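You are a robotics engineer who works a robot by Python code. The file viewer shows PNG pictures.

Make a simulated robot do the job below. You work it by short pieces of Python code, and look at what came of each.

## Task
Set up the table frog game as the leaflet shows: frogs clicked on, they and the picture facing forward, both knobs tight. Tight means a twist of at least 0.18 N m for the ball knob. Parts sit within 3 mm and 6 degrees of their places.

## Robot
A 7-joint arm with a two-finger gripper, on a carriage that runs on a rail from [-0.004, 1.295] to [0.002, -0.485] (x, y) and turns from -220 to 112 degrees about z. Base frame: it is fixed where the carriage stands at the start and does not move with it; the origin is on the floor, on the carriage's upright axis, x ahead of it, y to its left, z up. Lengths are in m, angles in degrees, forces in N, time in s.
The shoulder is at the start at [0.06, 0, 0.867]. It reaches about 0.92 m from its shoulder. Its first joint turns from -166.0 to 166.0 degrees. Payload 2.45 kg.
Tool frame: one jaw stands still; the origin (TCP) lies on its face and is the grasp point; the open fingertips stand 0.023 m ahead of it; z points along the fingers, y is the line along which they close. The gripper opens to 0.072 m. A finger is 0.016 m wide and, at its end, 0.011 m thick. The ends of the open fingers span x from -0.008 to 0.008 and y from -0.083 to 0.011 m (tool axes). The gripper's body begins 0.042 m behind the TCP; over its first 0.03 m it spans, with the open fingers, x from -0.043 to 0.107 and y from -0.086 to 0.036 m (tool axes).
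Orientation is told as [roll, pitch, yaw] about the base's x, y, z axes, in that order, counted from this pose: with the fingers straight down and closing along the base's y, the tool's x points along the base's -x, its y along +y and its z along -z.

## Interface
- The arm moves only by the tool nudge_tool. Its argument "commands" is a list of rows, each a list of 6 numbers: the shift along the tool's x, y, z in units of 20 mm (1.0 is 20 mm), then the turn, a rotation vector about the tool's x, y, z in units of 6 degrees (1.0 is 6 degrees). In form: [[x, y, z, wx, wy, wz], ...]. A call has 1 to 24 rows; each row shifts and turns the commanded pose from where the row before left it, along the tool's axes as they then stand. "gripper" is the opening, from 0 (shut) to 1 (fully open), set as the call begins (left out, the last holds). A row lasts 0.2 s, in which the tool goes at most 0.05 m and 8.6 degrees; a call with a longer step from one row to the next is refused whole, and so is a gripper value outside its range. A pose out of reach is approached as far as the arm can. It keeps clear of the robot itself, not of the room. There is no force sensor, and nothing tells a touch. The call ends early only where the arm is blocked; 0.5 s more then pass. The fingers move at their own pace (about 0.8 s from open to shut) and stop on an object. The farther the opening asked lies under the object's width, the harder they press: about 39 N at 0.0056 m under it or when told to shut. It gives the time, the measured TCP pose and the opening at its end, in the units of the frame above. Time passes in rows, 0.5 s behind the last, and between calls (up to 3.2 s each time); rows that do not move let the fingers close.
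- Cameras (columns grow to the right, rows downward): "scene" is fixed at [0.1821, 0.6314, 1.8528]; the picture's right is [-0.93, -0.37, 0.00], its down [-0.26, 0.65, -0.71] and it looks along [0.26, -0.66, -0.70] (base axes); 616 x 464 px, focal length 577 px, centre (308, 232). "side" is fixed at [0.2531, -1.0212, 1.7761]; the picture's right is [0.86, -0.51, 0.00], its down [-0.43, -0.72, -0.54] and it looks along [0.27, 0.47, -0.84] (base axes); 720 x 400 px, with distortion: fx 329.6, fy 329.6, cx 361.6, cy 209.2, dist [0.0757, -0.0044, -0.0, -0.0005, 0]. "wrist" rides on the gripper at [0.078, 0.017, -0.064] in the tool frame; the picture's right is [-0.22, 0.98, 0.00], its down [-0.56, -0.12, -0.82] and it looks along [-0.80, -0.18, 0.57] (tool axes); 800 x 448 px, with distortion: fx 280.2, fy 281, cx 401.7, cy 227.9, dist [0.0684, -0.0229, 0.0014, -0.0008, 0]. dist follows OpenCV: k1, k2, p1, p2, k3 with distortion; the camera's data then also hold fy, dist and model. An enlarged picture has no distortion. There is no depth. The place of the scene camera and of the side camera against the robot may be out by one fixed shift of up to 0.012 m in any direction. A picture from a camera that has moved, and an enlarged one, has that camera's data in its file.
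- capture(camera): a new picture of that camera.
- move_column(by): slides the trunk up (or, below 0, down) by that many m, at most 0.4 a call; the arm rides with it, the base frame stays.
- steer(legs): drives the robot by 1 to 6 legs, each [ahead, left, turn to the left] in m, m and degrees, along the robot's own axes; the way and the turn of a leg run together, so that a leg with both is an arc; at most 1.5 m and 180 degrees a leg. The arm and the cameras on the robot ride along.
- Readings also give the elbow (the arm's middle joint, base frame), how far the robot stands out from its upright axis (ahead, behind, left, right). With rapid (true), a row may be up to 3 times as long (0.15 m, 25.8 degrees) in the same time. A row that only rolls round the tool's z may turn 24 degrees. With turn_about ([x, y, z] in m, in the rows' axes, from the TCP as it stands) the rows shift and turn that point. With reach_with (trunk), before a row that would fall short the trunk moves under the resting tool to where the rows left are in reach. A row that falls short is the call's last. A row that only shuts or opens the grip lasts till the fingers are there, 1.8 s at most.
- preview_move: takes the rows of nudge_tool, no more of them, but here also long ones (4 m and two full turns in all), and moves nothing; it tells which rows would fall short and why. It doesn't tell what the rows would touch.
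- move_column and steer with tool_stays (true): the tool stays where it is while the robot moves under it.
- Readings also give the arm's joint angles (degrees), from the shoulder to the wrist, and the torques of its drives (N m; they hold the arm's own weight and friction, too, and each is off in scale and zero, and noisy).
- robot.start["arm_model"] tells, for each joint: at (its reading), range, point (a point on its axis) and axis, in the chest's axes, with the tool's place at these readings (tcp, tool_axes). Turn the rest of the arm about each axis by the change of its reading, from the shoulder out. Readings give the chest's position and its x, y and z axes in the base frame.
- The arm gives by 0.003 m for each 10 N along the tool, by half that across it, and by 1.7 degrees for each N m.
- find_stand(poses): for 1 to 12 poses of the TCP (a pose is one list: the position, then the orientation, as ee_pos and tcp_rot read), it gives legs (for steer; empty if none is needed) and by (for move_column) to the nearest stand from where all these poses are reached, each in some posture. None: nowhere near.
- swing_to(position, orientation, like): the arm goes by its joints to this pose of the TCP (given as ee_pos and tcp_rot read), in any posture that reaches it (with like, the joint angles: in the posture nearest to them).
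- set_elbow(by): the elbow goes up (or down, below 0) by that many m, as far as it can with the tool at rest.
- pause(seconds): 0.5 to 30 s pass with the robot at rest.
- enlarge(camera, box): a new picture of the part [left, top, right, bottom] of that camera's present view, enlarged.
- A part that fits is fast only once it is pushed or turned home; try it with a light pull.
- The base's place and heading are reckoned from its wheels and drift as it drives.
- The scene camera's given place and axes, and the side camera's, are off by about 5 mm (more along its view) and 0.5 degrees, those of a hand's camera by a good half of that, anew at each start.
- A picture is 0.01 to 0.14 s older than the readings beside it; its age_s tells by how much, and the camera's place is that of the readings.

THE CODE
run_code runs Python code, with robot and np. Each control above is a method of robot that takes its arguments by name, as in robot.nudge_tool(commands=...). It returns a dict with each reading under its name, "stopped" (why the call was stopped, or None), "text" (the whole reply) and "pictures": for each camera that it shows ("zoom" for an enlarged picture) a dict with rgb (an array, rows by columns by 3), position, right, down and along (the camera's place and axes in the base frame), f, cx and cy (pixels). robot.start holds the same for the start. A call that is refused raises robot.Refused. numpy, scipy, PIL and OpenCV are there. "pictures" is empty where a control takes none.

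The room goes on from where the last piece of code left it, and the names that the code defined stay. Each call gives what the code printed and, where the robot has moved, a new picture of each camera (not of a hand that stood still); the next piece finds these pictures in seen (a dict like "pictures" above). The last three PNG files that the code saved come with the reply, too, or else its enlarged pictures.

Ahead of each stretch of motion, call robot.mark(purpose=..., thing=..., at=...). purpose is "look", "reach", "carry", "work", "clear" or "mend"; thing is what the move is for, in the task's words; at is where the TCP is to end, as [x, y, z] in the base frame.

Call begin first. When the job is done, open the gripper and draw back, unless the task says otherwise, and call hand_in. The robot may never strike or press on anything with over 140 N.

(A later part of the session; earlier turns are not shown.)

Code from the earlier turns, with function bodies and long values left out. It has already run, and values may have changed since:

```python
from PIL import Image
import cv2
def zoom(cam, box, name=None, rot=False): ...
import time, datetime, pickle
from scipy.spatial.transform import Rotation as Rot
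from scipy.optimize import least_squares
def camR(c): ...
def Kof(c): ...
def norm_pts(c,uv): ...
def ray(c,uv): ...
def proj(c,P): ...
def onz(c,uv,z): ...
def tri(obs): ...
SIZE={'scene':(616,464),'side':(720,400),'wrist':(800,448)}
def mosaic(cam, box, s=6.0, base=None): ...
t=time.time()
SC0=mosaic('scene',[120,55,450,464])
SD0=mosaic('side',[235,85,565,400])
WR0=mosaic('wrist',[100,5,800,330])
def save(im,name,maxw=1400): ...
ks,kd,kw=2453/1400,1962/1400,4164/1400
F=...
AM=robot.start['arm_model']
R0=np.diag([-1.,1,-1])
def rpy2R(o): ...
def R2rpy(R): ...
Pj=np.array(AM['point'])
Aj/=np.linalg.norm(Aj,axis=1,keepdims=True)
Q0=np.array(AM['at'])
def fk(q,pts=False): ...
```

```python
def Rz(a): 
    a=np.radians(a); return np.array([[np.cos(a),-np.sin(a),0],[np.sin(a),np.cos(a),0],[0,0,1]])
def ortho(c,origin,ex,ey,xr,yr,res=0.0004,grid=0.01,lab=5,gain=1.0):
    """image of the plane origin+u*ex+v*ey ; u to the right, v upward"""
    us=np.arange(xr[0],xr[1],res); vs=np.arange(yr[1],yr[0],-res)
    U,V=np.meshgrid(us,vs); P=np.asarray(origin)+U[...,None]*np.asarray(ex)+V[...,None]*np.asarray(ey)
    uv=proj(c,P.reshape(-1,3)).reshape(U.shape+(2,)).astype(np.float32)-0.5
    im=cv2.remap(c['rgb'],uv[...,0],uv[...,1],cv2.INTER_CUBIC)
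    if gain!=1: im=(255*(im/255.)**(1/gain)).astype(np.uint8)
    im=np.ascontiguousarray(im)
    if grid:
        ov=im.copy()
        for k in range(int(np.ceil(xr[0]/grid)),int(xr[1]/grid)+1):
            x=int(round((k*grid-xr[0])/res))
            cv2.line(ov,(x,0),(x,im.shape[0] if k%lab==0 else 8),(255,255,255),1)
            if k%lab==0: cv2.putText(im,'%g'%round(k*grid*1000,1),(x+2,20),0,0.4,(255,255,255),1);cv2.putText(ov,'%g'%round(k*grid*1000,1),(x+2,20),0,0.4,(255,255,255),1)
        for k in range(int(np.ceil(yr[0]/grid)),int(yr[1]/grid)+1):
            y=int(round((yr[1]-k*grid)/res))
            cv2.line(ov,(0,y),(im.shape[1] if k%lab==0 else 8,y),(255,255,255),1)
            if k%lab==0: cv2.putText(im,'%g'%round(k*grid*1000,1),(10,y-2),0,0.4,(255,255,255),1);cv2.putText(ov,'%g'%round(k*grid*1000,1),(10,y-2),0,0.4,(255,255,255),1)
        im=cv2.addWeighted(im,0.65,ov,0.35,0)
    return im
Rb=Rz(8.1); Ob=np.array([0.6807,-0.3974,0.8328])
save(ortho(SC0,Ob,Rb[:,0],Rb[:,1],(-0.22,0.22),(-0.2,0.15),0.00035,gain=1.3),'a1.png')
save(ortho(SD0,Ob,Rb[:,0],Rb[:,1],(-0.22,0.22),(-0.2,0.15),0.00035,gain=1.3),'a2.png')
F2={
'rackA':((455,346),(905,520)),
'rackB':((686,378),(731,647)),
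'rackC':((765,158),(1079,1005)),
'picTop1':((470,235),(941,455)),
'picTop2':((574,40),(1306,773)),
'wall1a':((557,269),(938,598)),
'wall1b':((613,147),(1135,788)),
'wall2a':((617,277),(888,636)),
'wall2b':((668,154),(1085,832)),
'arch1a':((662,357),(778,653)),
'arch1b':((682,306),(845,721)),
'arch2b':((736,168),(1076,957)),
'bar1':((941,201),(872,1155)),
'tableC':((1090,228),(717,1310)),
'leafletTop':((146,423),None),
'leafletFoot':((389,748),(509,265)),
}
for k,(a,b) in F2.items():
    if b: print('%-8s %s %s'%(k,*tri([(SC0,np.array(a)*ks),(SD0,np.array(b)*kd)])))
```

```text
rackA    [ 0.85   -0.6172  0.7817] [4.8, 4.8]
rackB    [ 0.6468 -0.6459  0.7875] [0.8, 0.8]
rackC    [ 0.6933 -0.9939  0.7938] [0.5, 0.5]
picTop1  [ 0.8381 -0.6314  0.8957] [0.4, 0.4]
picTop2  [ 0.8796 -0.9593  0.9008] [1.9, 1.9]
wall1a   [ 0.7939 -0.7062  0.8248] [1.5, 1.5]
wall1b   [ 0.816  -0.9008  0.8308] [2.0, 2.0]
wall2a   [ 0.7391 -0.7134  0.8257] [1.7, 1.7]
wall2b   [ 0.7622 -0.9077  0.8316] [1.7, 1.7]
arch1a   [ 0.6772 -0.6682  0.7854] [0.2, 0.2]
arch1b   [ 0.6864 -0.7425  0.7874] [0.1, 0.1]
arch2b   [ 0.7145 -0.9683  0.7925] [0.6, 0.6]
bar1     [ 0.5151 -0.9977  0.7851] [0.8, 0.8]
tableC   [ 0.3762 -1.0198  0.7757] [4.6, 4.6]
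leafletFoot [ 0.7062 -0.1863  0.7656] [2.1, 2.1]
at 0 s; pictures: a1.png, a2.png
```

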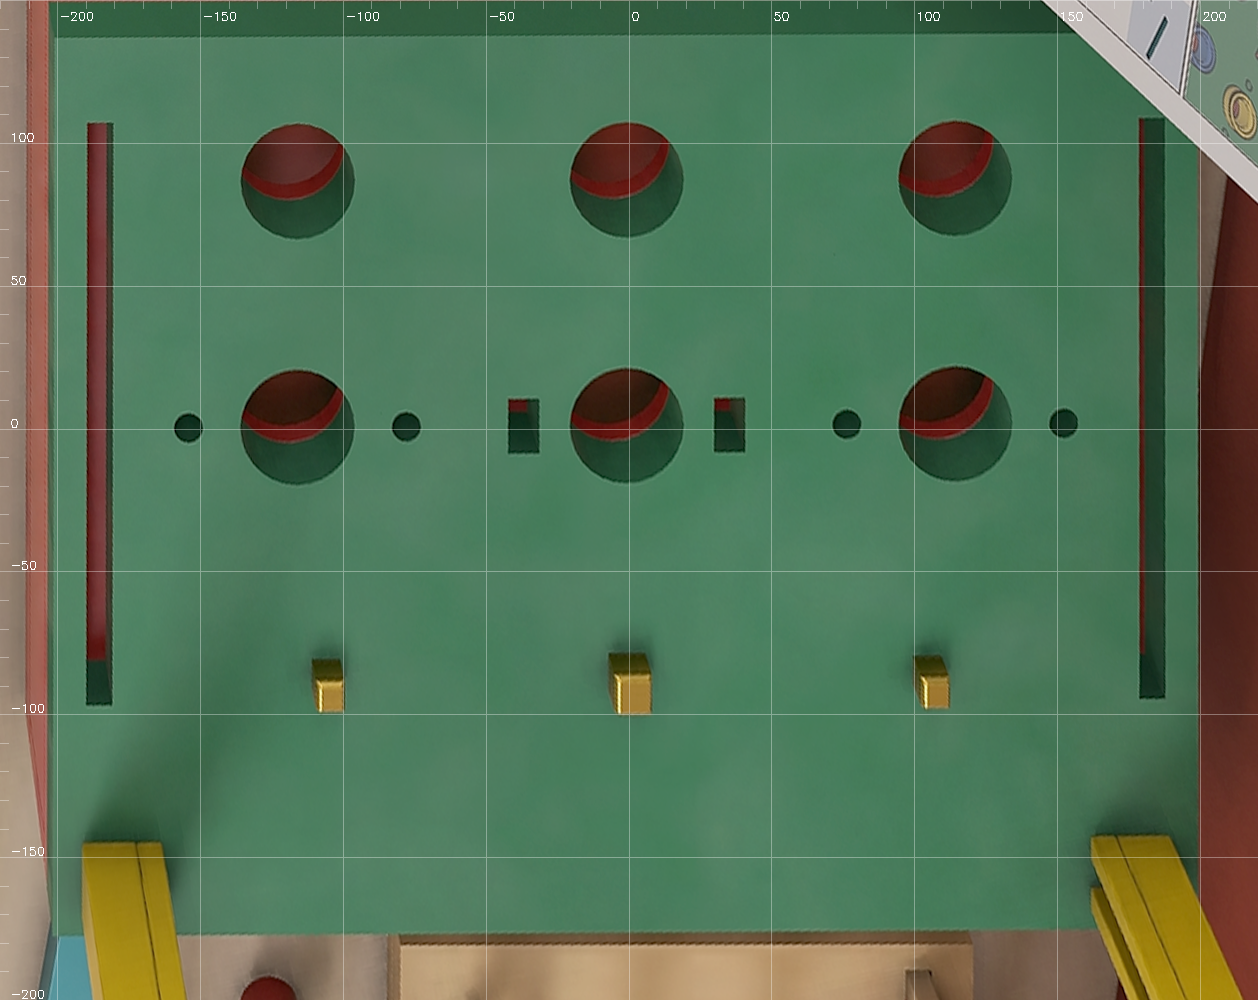

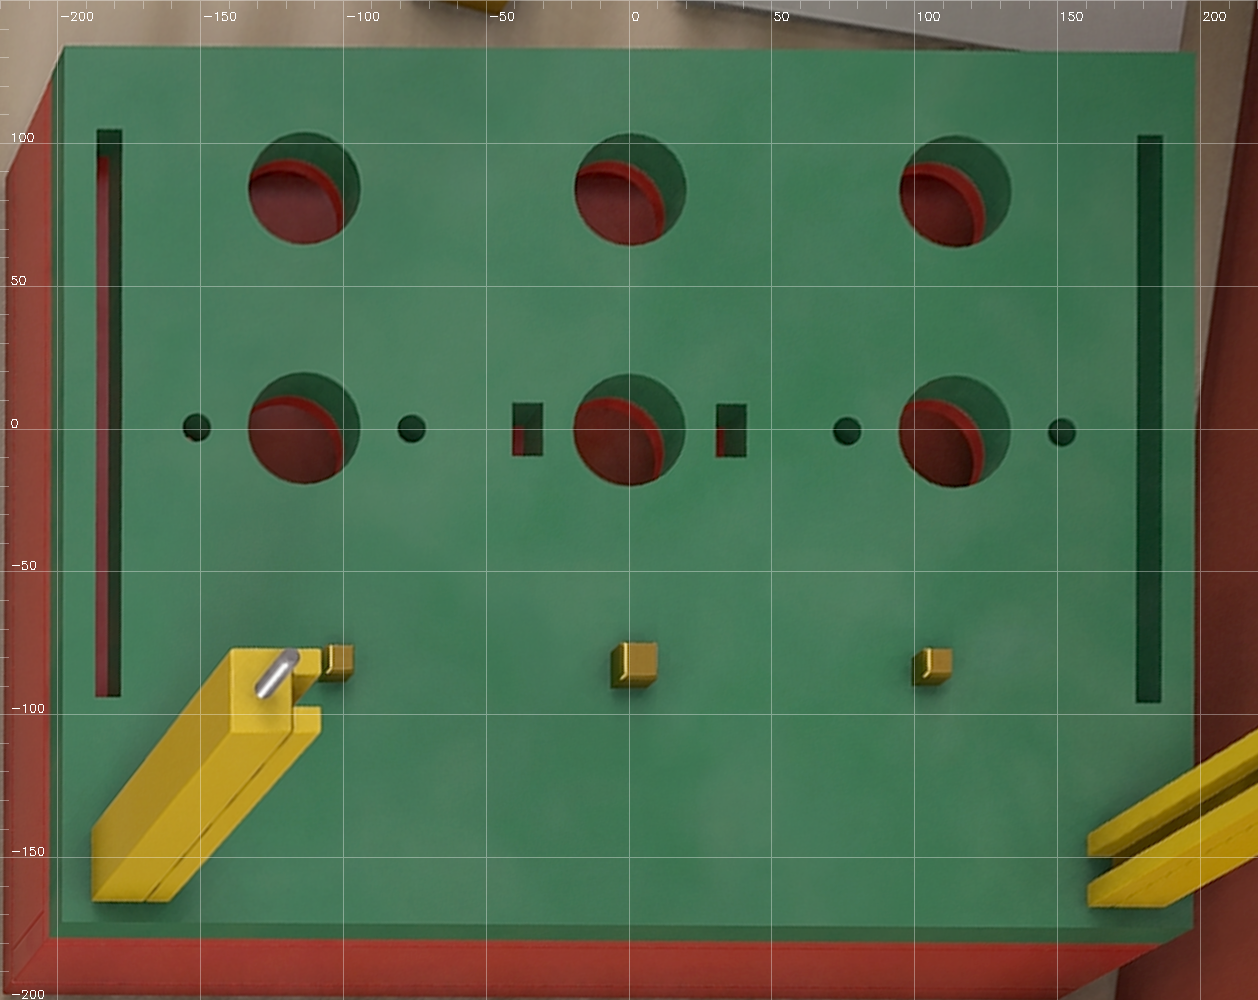

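```python
def crop(c,P,half=150,k=2.0,gain=1.0,uv=None):
    u,v=proj(c,P)[0] if uv is None else uv
    hx,hy=(half,half) if np.isscalar(half) else half
    M=np.array([[k,0,-k*(u-hx)+0.5*(k-1)],[0,k,-k*(v-hy)+0.5*(k-1)]])
    im=cv2.warpAffine(c['rgb'],M,(int(2*hx*k),int(2*hy*k)),flags=cv2.INTER_CUBIC)
    if gain!=1: im=(255*(im/255.)**(1/gain)).astype(np.uint8)
    out={kk:c[kk] for kk in ('position','right','down','along')}
    out.update(rgb=im,f=c['f']*k,cx=(c['cx']-(u-hx))*k,cy=(c['cy']-(v-hy))*k)
    return out
save(crop(SC0,[0.76,-0.8,0.82],(330,330),2,1.2)['rgb'],'a1.png')
save(crop(SD0,[0.78,-0.8,0.82],(450,450),1.5,1.2)['rgb'],'a2.png')
g1=zoom('scene',[420,70,520,200]); g2=zoom('side',[175,80,275,205])
save(np.hstack([g1['rgb'][:399],g2['rgb'][:399]]),'a3.png')
```

```text
at 0 s; pictures: a1.png, a2.png, a3.png
```

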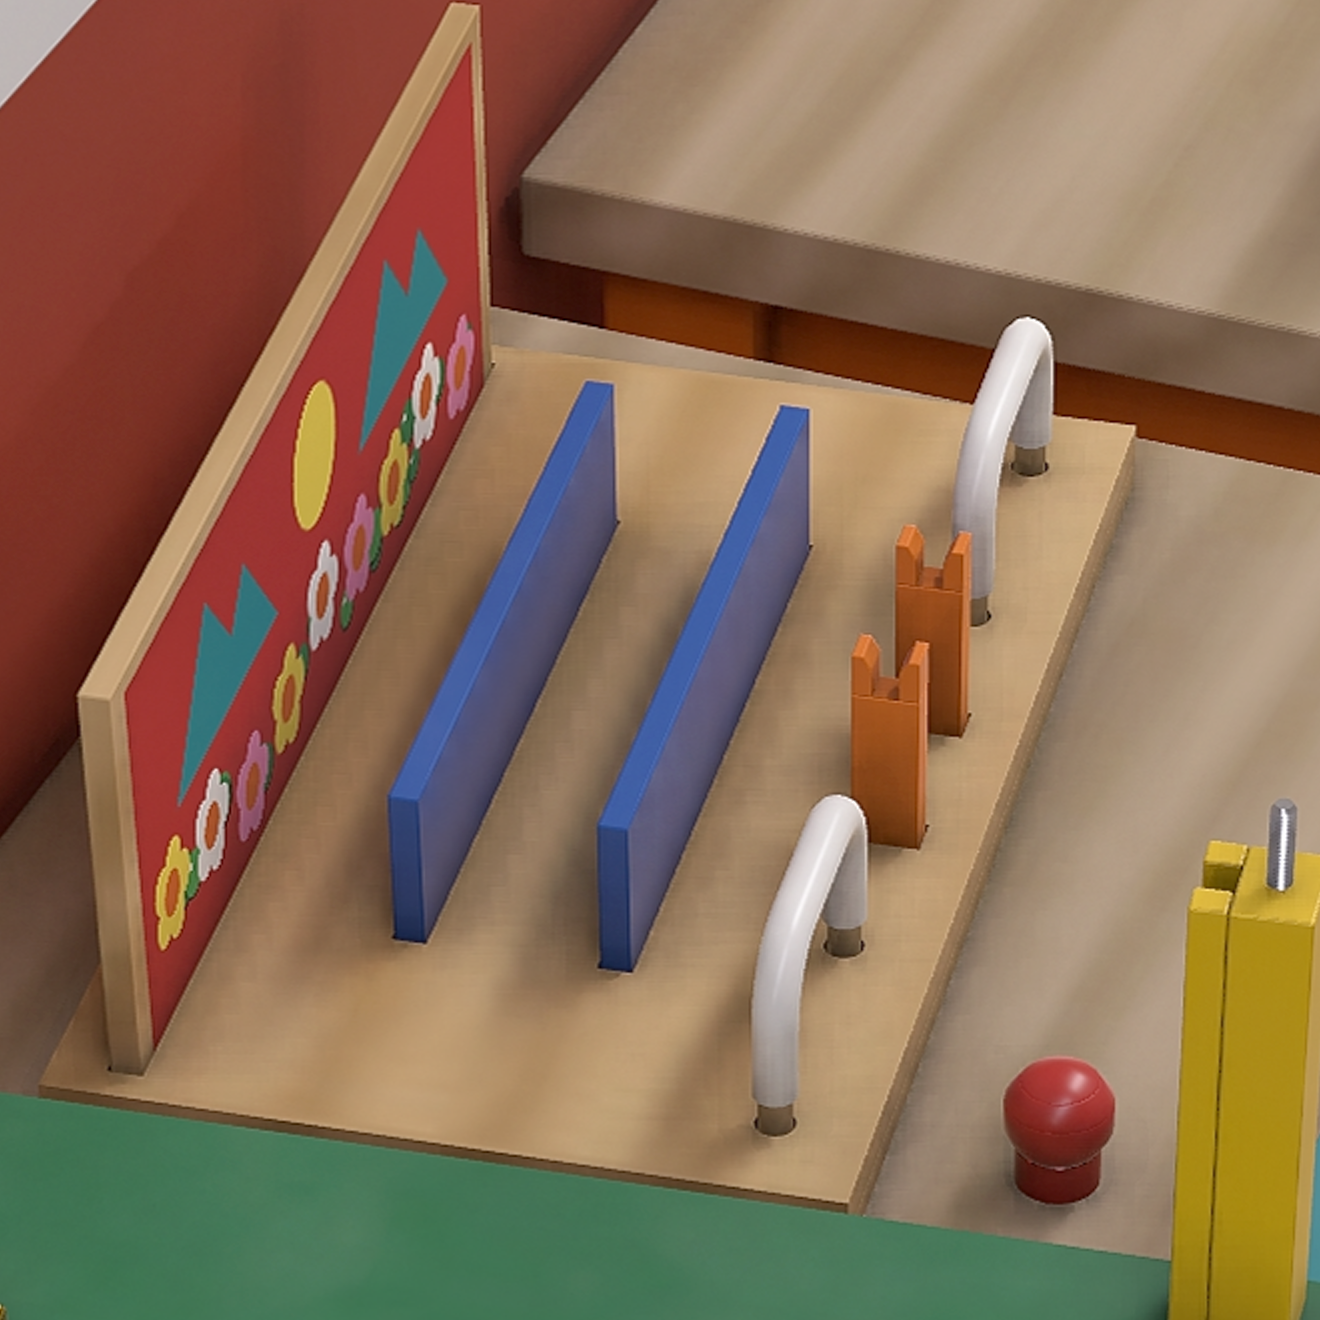

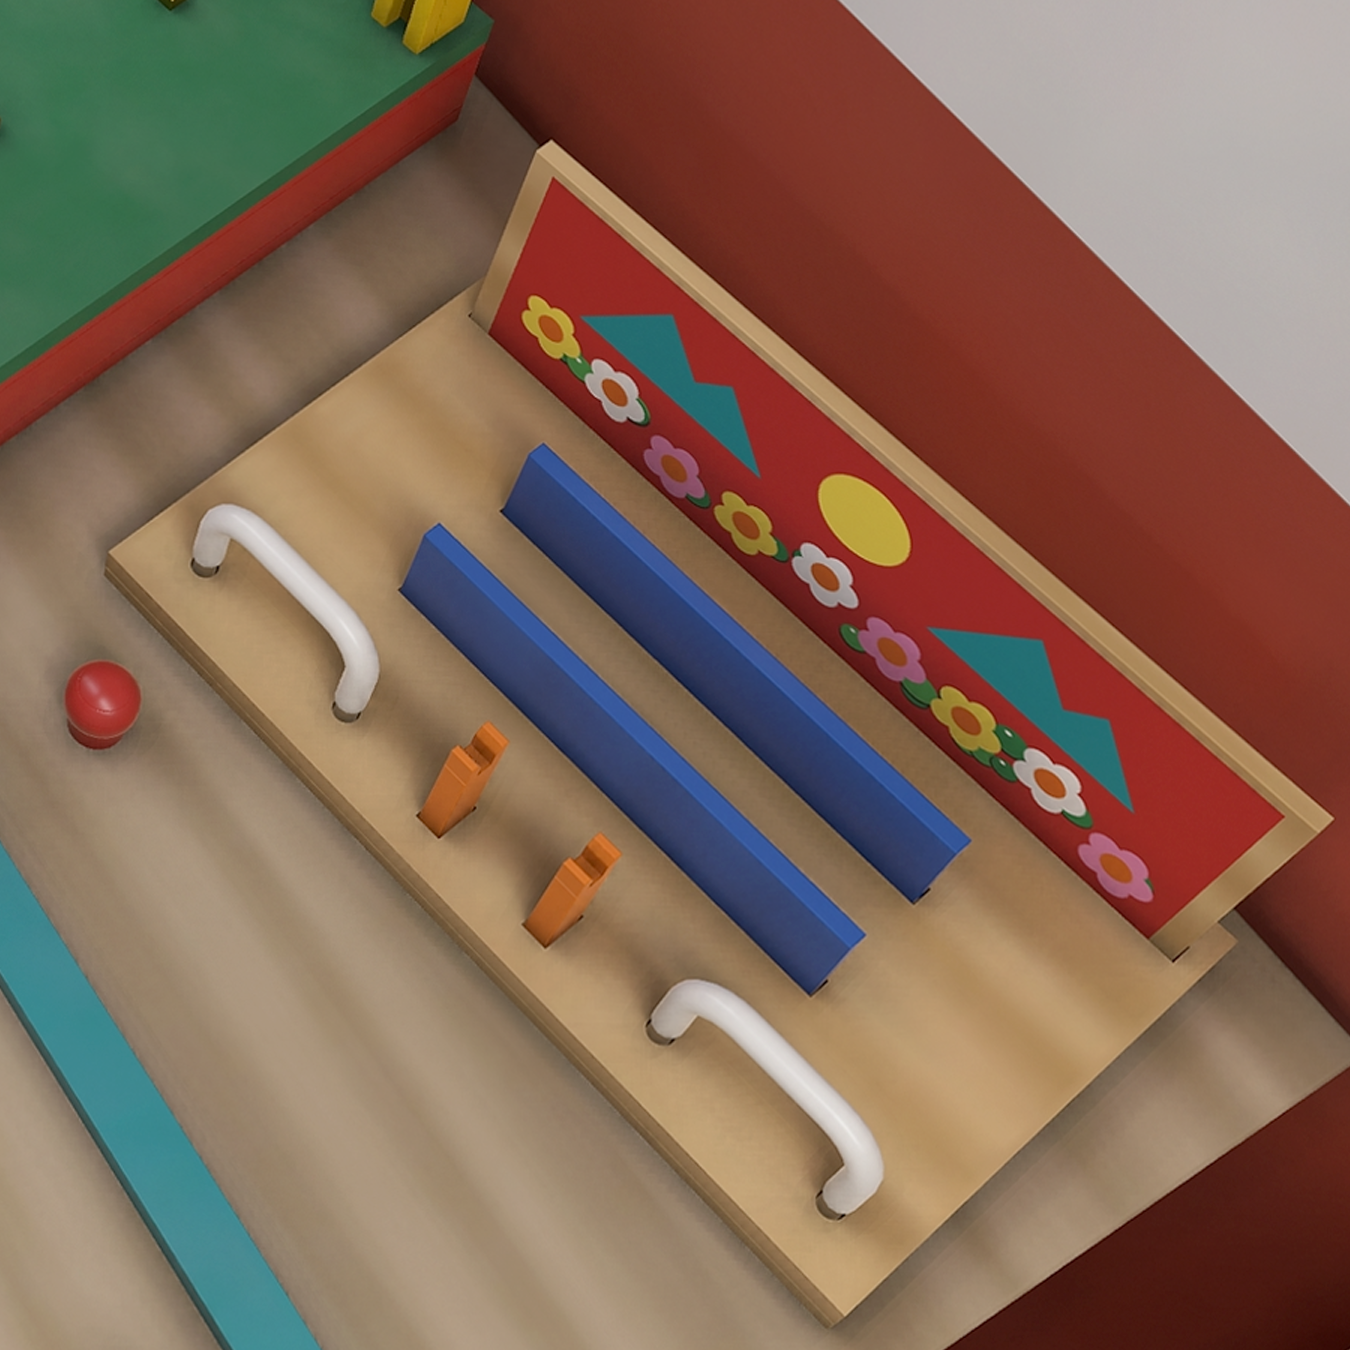

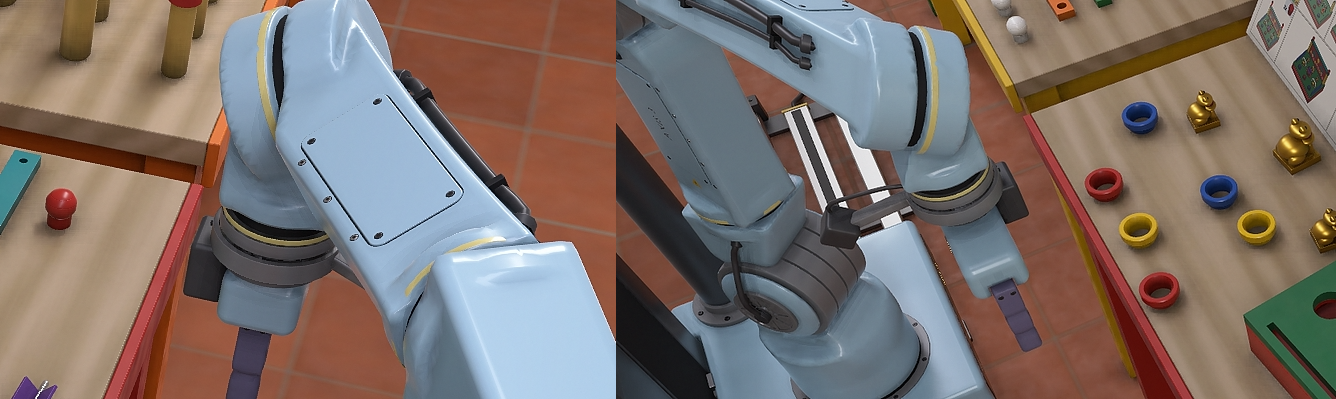

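```python
from scipy.ndimage import map_coordinates, gaussian_filter1d
def corr(c,d):
    """camera corrected by d=(dp in cam axes, rotvec in cam axes)"""
    R=camR(c); o=dict(c); o['position']=np.asarray(c['position'],float)+R@d[:3]
    R2=R@Rot.from_rotvec(d[3:6]).as_matrix(); o['right'],o['down'],o['along']=R2[:,0],R2[:,1],R2[:,2]; return o
def circ(cx,cy,z,r,n=36,a0=0,a1=360):
    a=np.radians(np.linspace(a0,a1,n,endpoint=(a1-a0)<360)); P=np.stack([cx+r*np.cos(a),cy+r*np.sin(a),z+0*a],1); T=np.stack([-np.sin(a),np.cos(a),0*a],1); return P,T
def seg(A,B,n=10,m=0.1):
    A=np.array(A,float);B=np.array(B,float);s=np.linspace(m,1-m,n)[:,None]; P=A+(B-A)*s; T=np.tile((B-A)/np.linalg.norm(B-A),(n,1)); return P,T
def rect(x0,x1,y0,y1,z,nx=4,ny=4,m=0.2):
    L=[seg([x0,y0,z],[x1,y0,z],nx,m),seg([x1,y0,z],[x1,y1,z],ny,m),seg([x1,y1,z],[x0,y1,z],nx,m),seg([x0,y1,z],[x0,y0,z],ny,m)]
    return cat(L)
def cat(L): return np.vstack([l[0] for l in L]),np.vstack([l[1] for l in L])
BP=dict(hx=.115,hy=.0855,hr=.01975,ax=.038,ar=.005,px=.036,pw=.0053,pl=.0093,wx=.1845,ww=.0044,wy0=-.095,wy1=.106,ox=.2,oy0=-.175,oy1=.135)
def board_edges(b=None,parts=('holes','arch','post','wall','outer')):
    b=b or BP; L=[]
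    if 'holes' in parts:
        for x in (-1,0,1):
            for y in (0,1): L.append(circ(x*b['hx'],y*b['hy'],0,b['hr'],32))
    if 'arch' in parts:
        for x in (-1,1):
            for s in (-1,1): L.append(circ(x*b['hx']+s*b['ax'],0,0,b['ar'],14))
    if 'post' in parts:
        for s in (-1,1): L.append(rect(s*b['px']-b['pw'],s*b['px']+b['pw'],-b['pl'],b['pl'],0,4,6))
    if 'wall' in parts:
        for s in (-1,1):
            x0,x1=s*b['wx']-b['ww'],s*b['wx']+b['ww']
            L+=[seg([x0,b['wy0'],0],[x1,b['wy0'],0],3,.3),seg([x1,b['wy0'],0],[x1,b['wy1'],0],25,.03),seg([x1,b['wy1'],0],[x0,b['wy1'],0],3,.3),seg([x0,b['wy1'],0],[x0,b['wy0'],0],25,.03)]
    if 'outer' in parts: L.append(rect(-b['ox'],b['ox'],b['oy0'],b['oy1'],0,40,30,.03))
    return cat(L)
def place(pose,PT):
    R=Rot.from_rotvec([pose[4],pose[5],0]).as_matrix()@Rz(pose[3]) if len(pose)>4 else Rz(pose[3])
    return PT[0]@R.T+np.asarray(pose[:3]),PT[1]@R.T
def prep(c):
    if 'lin' not in c: c['lin']=cv2.GaussianBlur(np.sqrt(c['rgb'].astype(np.float32)+4)*12,(0,0),0.8)
    return c['lin']
def find_edges(c,P,T,w=8,thr=2.5,img=None,along=2):
    """returns ok mask, measured points, normals (pixel coords, centre of pixel i at i+0.5)"""
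    im=prep(c) if img is None else img
    uv=proj(c,P); t=proj(c,P+1e-4*T)-uv; t/=np.linalg.norm(t,axis=1,keepdims=True)+1e-12; n=np.stack([-t[:,1],t[:,0]],1)
    depth=(P-c['position'])@np.asarray(c['along'])
    s=np.arange(-w-3,w+3.01,0.5); prof=0
    for a in np.linspace(-along,along,3):
        X=uv[:,None,:]+s[None,:,None]*n[:,None,:]+a*t[:,None,:]-0.5
        prof=prof+np.stack([map_coordinates(im[...,k],[X[...,1],X[...,0]],order=1,mode='nearest') for k in range(im.shape[2])],-1)/3
    g=np.linalg.norm(gaussian_filter1d(prof,1.6,axis=1,order=1),axis=2)*2
    g2=g.copy(); g2[:,np.abs(s)>w]=0
    i=np.clip(g2.argmax(1),1,len(s)-2); r=np.arange(len(P)); a,b,d=g[r,i-1],g[r,i],g[r,i+1]
    off=s[i]+0.5*np.clip(0.5*(a-d)/(a-2*b+d-1e-9),-1,1)
    H,W=im.shape[:2]
    ok=(b>thr)&(b>=a)&(b>=d)&(depth>0.02)&(uv[:,0]>w+6)&(uv[:,0]<W-w-6)&(uv[:,1]>w+6)&(uv[:,1]<H-w-6)
    return ok,uv+off[:,None]*n,n
def draw(c,P,col=(255,255,0),im=None,r=1):
    im=np.ascontiguousarray(c['rgb'].copy()) if im is None else im
    for u,v in proj(c,P):
        if abs(u)<1e4 and abs(v)<1e4: cv2.circle(im,(int((u-.5)*16),int((v-.5)*16)),int(r*16),col,-1,cv2.LINE_AA,4)
    return im
def greenside(c,m,n,d=4):
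    im=c['rgb']; H,W=im.shape[:2]; out=np.zeros(len(m),bool); bad=np.zeros(len(m),bool)
    for sg in (-1,1):
        q=np.clip((m+sg*d*n).astype(int),0,[W-1,H-1]); p=im[q[:,1],q[:,0]].astype(float)
        out|=(p[:,1]>1.25*p[:,0])&(p[:,1]>1.1*p[:,2])
        bad|=(p[:,2]>1.15*p[:,1]+2)&(p[:,0]>p[:,1])   # purple fingers
    return out&~bad
def fit_board_single(c,pose,ws=(14,6,3),parts=('holes','arch','post','wall','outer'),dof=6,verbose=True):
    pose=np.array(list(pose)+[0,0])[:6].astype(float); PT=board_edges(parts=parts)
    for w in ws:
        P,T=place(pose,PT); ok,m,n=find_edges(c,P,T,w); ok&=greenside(c,m,n)
        def f(x):
            p=pose.copy(); p[:dof]=x
            return ((proj(c,place(p,PT)[0][ok])-m[ok])*n[ok]).sum(1)
        r=least_squares(f,pose[:dof],loss='cauchy',f_scale=max(0.5,w/6),x_scale=[1e-3,1e-3,1e-3,.2,3e-3,3e-3][:dof]); pose[:dof]=r.x
    if verbose: print('board',pose,'n',ok.sum(),'med',np.median(np.abs(r.fun)).round(2))
    return pose,(ok,m,n)
pS,eS=fit_board_single(SC0,[0.680,-0.3965,0.8328,8.3])
pD,eD=fit_board_single(SD0,[0.6807,-0.3974,0.8328,7.8])
# wrist start by clicks
obj=np.array([[.115,.0855,0],[0,.0855,0],[-.115,.0855,0],[-.2,.135,0],[-.2,-.175,0],[.2,.135,0]]); img=np.array([(740,502),(721,450),(697,380),(737,292),(391,392),(790,527)])*kw
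r=least_squares(lambda x:(proj(WR0,place(x,(obj,obj))[0])-img).ravel(),[0.68,-0.38,0.83,8.])
print(r.x,r.fun)
pW,eW=fit_board_single(WR0,r.x,ws=(8,5,3))
save(crop(dict(WR0,rgb=draw(WR0,place(pW,board_edges())[0])),[0.62,-0.42,0.83],(700,550),1)['rgb'],'a1.png')
save(crop(dict(SC0,rgb=draw(SC0,place(pS,board_edges())[0])),[0.68,-0.42,0.83],(600,400),1.15)['rgb'],'a2.png')
```

```text
board [ 0.6784 -0.3936  0.8356  7.931  -0.0097  0.0065] n 523 med 0.36
board [ 0.6852 -0.3916  0.8233  7.8525 -0.0026  0.0022] n 530 med 0.25
[ 0.6943 -0.3815  0.8241  8.2941] [ 0.7343  0.1582  2.1083  0.871  -0.7917  1.6643 -1.0385  2.5427 -1.2647 -3.925   1.3309 -2.4569]
board [ 0.6942 -0.3809  0.8252  8.326  -0.0014  0.0013] n 298 med 0.4
at 0 s; pictures: a1.png, a2.png
```

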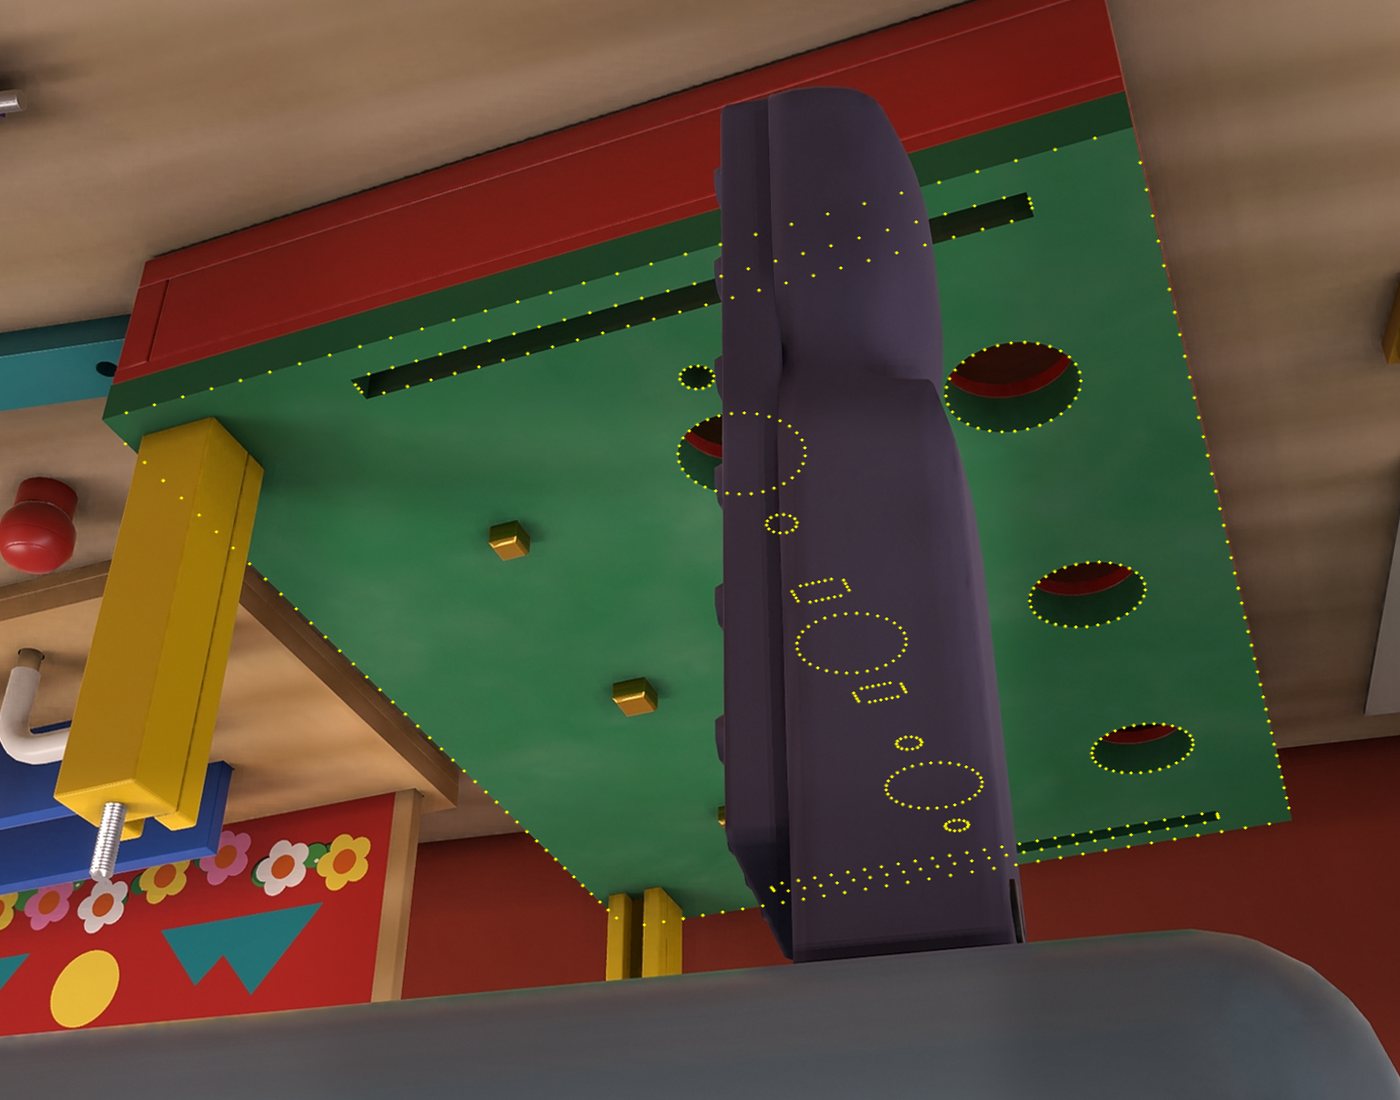

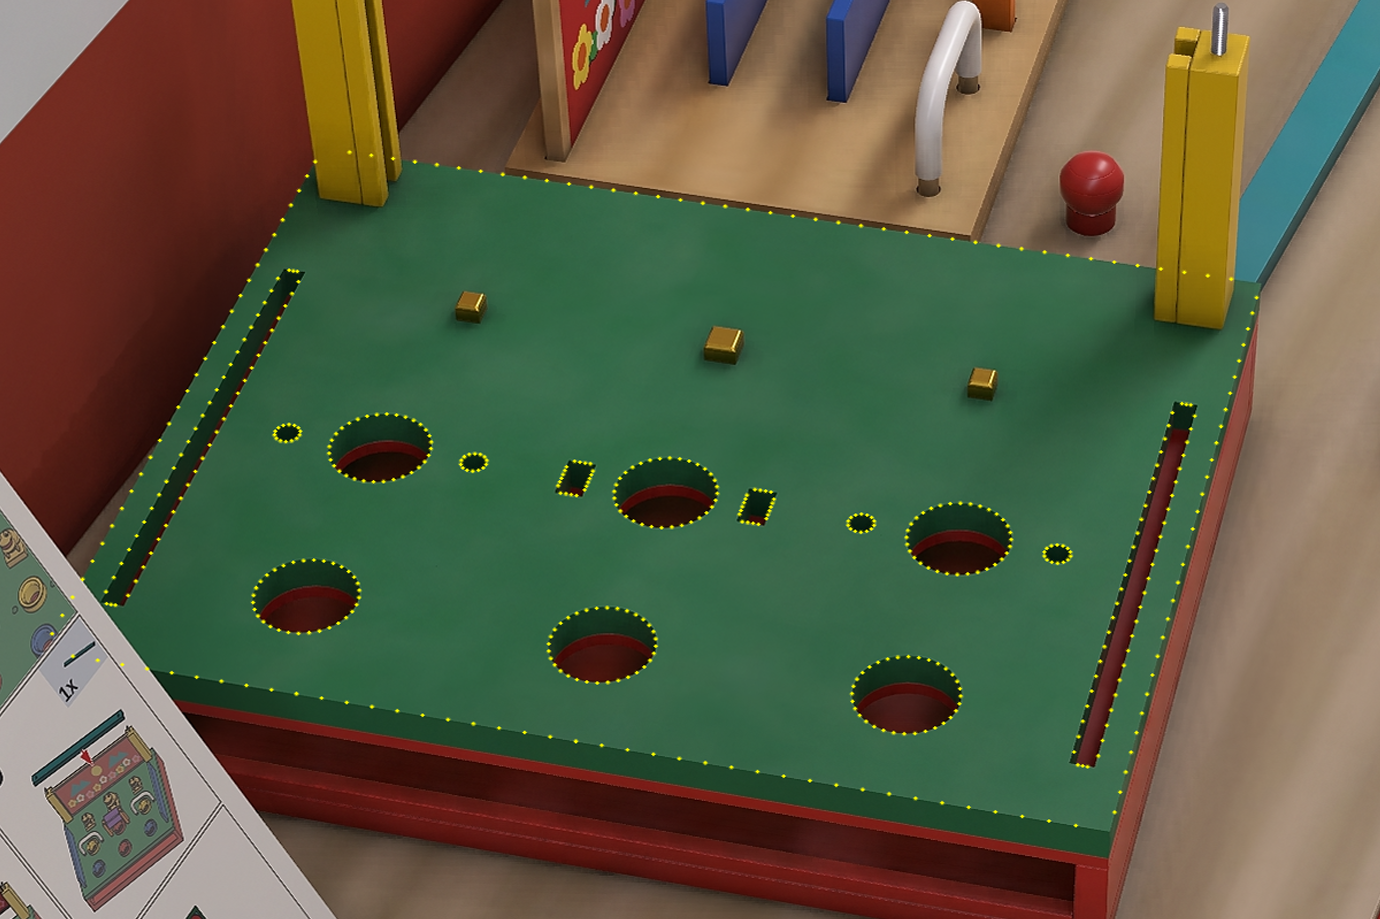

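```python
keys=[k for k in BP if k!='hx']
views=[SC0,SD0,WR0]; poses=[pS,pD,pW]
for it in range(2):
    E=[]
    for c,p in zip(views,poses):
        P,T=place(p,board_edges()); ok,m,n=find_edges(c,P,T,3); ok&=greenside(c,m,n); E.append((ok,m,n))
    def f(x):
        b=dict(BP); b.update(zip(keys,x[18:])); PT=board_edges(b)
        return np.concatenate([((proj(c,place(x[6*i:6*i+6],PT)[0][e[0]])-e[1][e[0]])*e[2][e[0]]).sum(1) for i,(c,e) in enumerate(zip(views,E))])
    x0=np.r_[np.concatenate(poses),[BP[k] for k in keys]]
    r=least_squares(f,x0,loss='cauchy',f_scale=0.4,x_scale=np.r_[[1e-3,1e-3,1e-3,.2,3e-3,3e-3]*3,[1e-3]*len(keys)])
    poses=[r.x[6*i:6*i+6] for i in range(3)]; BP.update(zip(keys,r.x[18:]))
    print(np.median(np.abs(r.fun)),{k:round(v*1000,2) for k,v in BP.items()}); print(np.array(poses))
pS,pD,pW=poses
```

```text
0.06489514424531634 {'hx': 115.0, 'hy': np.float64(84.95), 'hr': np.float64(19.81), 'ax': np.float64(37.99), 'ar': np.float64(4.89), 'px': np.float64(36.0), 'pw': np.float64(5.43), 'pl': np.float64(9.42), 'wx': np.float64(183.96), 'ww': np.float64(4.55), 'wy0': np.float64(-95.41), 'wy1': np.float64(105.52), 'ox': np.float64(199.98), 'oy0': np.float64(-174.9), 'oy1': np.float64(134.91)}
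[[ 0.6777 -0.3921  0.837   7.9099 -0.0097  0.0069]
 [ 0.6846 -0.3923  0.8246  7.8744 -0.0029  0.0023]
 [ 0.6939 -0.3807  0.8254  8.3225 -0.0018  0.0008]]
0.06162173101273659 {'hx': 115.0, 'hy': np.float64(84.96), 'hr': np.float64(19.82), 'ax': np.float64(37.99), 'ar': np.float64(4.89), 'px': np.float64(36.0), 'pw': np.float64(5.43), 'pl': np.float64(9.42), 'wx': np.float64(183.96), 'ww': np.float64(4.55), 'wy0': np.float64(-95.42), 'wy1': np.float64(105.53), 'ox': np.float64(199.97), 'oy0': np.float64(-174.9), 'oy1': np.float64(134.91)}
[[ 0.6777 -0.3922  0.837   7.9134 -0.0097  0.0068]
 [ 0.6846 -0.3923  0.8245  7.8735 -0.0029  0.0023]
 [ 0.6939 -0.3808  0.8254  8.3225 -0.0018  0.0008]]
at 0 s; pictures: none, as the robot has not moved
```

```python
BP.update(hy=.085,hr=.0198,ax=.038,ar=.0049,px=.036,pw=.0054,pl=.0094,wx=.184,ww=.0045,wy0=-.0955,wy1=.1055,ox=.2,oy0=-.175,oy1=.135)
def poseR(p): return (Rot.from_rotvec([p[4],p[5],0]).as_matrix() if len(p)>4 else np.eye(3))@Rz(p[3])
def inframe(c,p):
    R=poseR(p); o=dict(c); o['position']=R.T@(np.asarray(c['position'])-p[:3]); M=R.T@camR(c); o['right'],o['down'],o['along']=M[:,0],M[:,1],M[:,2]; return o
SCb,SDb,WRb=[inframe(c,p) for c,p in zip(views,poses)]
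G={}
for k,(a,b,c) in F.items():
    o=[(SCb,np.array(a)*ks),(SDb,np.array(b)*kd)]
    if c: o.append((WRb,np.array(c)*kw))
    P,e=tri(o); G[k]=P; print('%-8s'%k,(P*1000).round(1),e)
for k,(a,b) in F2.items():
    if b: P,e=tri([(SCb,np.array(a)*ks),(SDb,np.array(b)*kd)]); G[k]=P; print('%-8s'%k,(P*1000).round(1),e)
G['frog1']=tri([(SCb,np.array((486,780))*ks),(SDb,np.array((433,293))*kd)])[0]
G['frog2']=tri([(SCb,np.array((348,925))*ks),(SDb,np.array((391,182))*kd)])[0]
G['frog3']=tri([(SCb,np.array((366,1122))*ks),(SDb,np.array((268,135))*kd)])[0]
print(G['frog1'],G['frog2'],G['frog3'])
def trio(P,h=(75,60,110),out=450,gain=1.3): return np.hstack([cv2.resize(crop(c,P,hh,out/2/hh,gain)['rgb'],(out,out)) for c,hh in zip((SCb,SDb,WRb),h)])
save(np.vstack([trio(G['frog1']+[0,0,.005],(90,60,130)),trio(G['frog2']+[0,0,.008],(110,70,150)),trio(G['frog3']+[0,0,.005],(100,60,160))]),'a1.png')
save(np.vstack([trio(G['ringR1'],(90,60,160)),trio((G['axle1']+G['axle2'])/2,(90,90,170)),trio(G['knob1'],(55,50,90))]),'a2.png')
```

```text
hFL      [114.9  85.    0.3] [0.9, 0.8, 1.1]
hFM      [-0.6 84.6  0.2] [0.8, 0.7, 1.1]
hFR      [-115.3   85.1    0.2] [0.8, 0.5, 1.1]
hBL      [115.    0.1   0.6] [0.2, 0.2]
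hBM      [-0.  -0.   0.8] [0.2, 0.2]
hBR      [-115.2    0.2    0.9] [0.1, 0.1]
cFR      [-200.2  134.7   -2. ] [0.1, 0.3, 0.4]
cBR      [-199.5 -175.8   -0.4] [0.6, 0.8, 0.5]
cFRbot   [-199.9  134.5  -66.4] [0.8, 0.9, 1.1]
studL    [ 179.2 -154.6  145.5] [0.4, 0.4]
studR    [-179.9 -154.6  144.7] [0.2, 0.1, 0.2]
pegL     [105.2 -84.9   7.7] [0.0, 0.0]
pegM     [ -0.3 -85.3   7.3] [0.3, 1.1, 1.3]
pegR     [-105.1  -85.     6.7] [0.2, 1.4, 1.2]
ringR1   [-240.4  269.7  -48.3] [1.0, 0.8, 1.7]
ringY1   [-210.4  369.2  -48.7] [1.3, 1.1, 2.2]
ringR2   [-204.9  466.3  -49.3] [0.8, 1.0, 1.5]
ringY2   [-91.  282.1 -49.2] [1.5, 1.0, 2.2]
ringB1   [-94.3 363.2 -49.8] [1.2, 0.6, 1.7]
ringB2   [-103.   548.   -49.7] [0.3, 1.0, 1.0]
barhole  [-231.3 -564.1  -57.9] [0.7, 0.4, 0.4]
knob1    [-274.7 -490.2  -49.7] [0.8, 0.3, 0.6]
knob2    [-108.8 -286.1  -49.4] [0.7, 0.5, 0.2]
axle1    [-274.8 -160.4  -54.7] [1.0, 0.4, 1.2]
axle2    [-293.7 -244.9  -54.4] [1.3, 0.1, 1.3]
rackA    [ 138.9 -242.3  -52.8] [4.4, 4.4]
rackB    [ -66.5 -242.3  -48.9] [0.3, 0.3]
rackC    [ -66.8 -597.6  -48.5] [0.2, 0.2]
picTop1  [ 124.6 -254.9   61.5] [0.6, 0.6]
picTop2  [ 122.5 -588.7   61.8] [0.0, 0.0]
wall1a   [  71.3 -323.1  -11.3] [2.0, 2.0]
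wall1b   [  67.4 -521.    -8.3] [0.9, 0.9]
wall2a   [  15.9 -322.6  -10.9] [1.9, 1.9]
wall2b   [  13.  -520.4   -8.2] [1.0, 1.0]
arch1a   [ -39.3 -268.8  -51.1] [0.1, 0.1]
arch1b   [ -40.1 -344.4  -50.3] [0.0, 0.0]
arch2b   [ -42.3 -574.6  -49.2] [0.2, 0.2]
bar1     [-244.9 -576.7  -59. ] [0.2, 0.2]
tableC   [-386.7 -579.7  -69.9] [2.3, 2.3]
leafletFoot [ 53.9 205.5 -63.6] [1.0, 1.0]
[-0.0252  0.2204 -0.0616] [ 0.0271  0.3647 -0.0576] [-0.0329  0.501  -0.0586]
at 0 s; pictures: a1.png, a2.png
```

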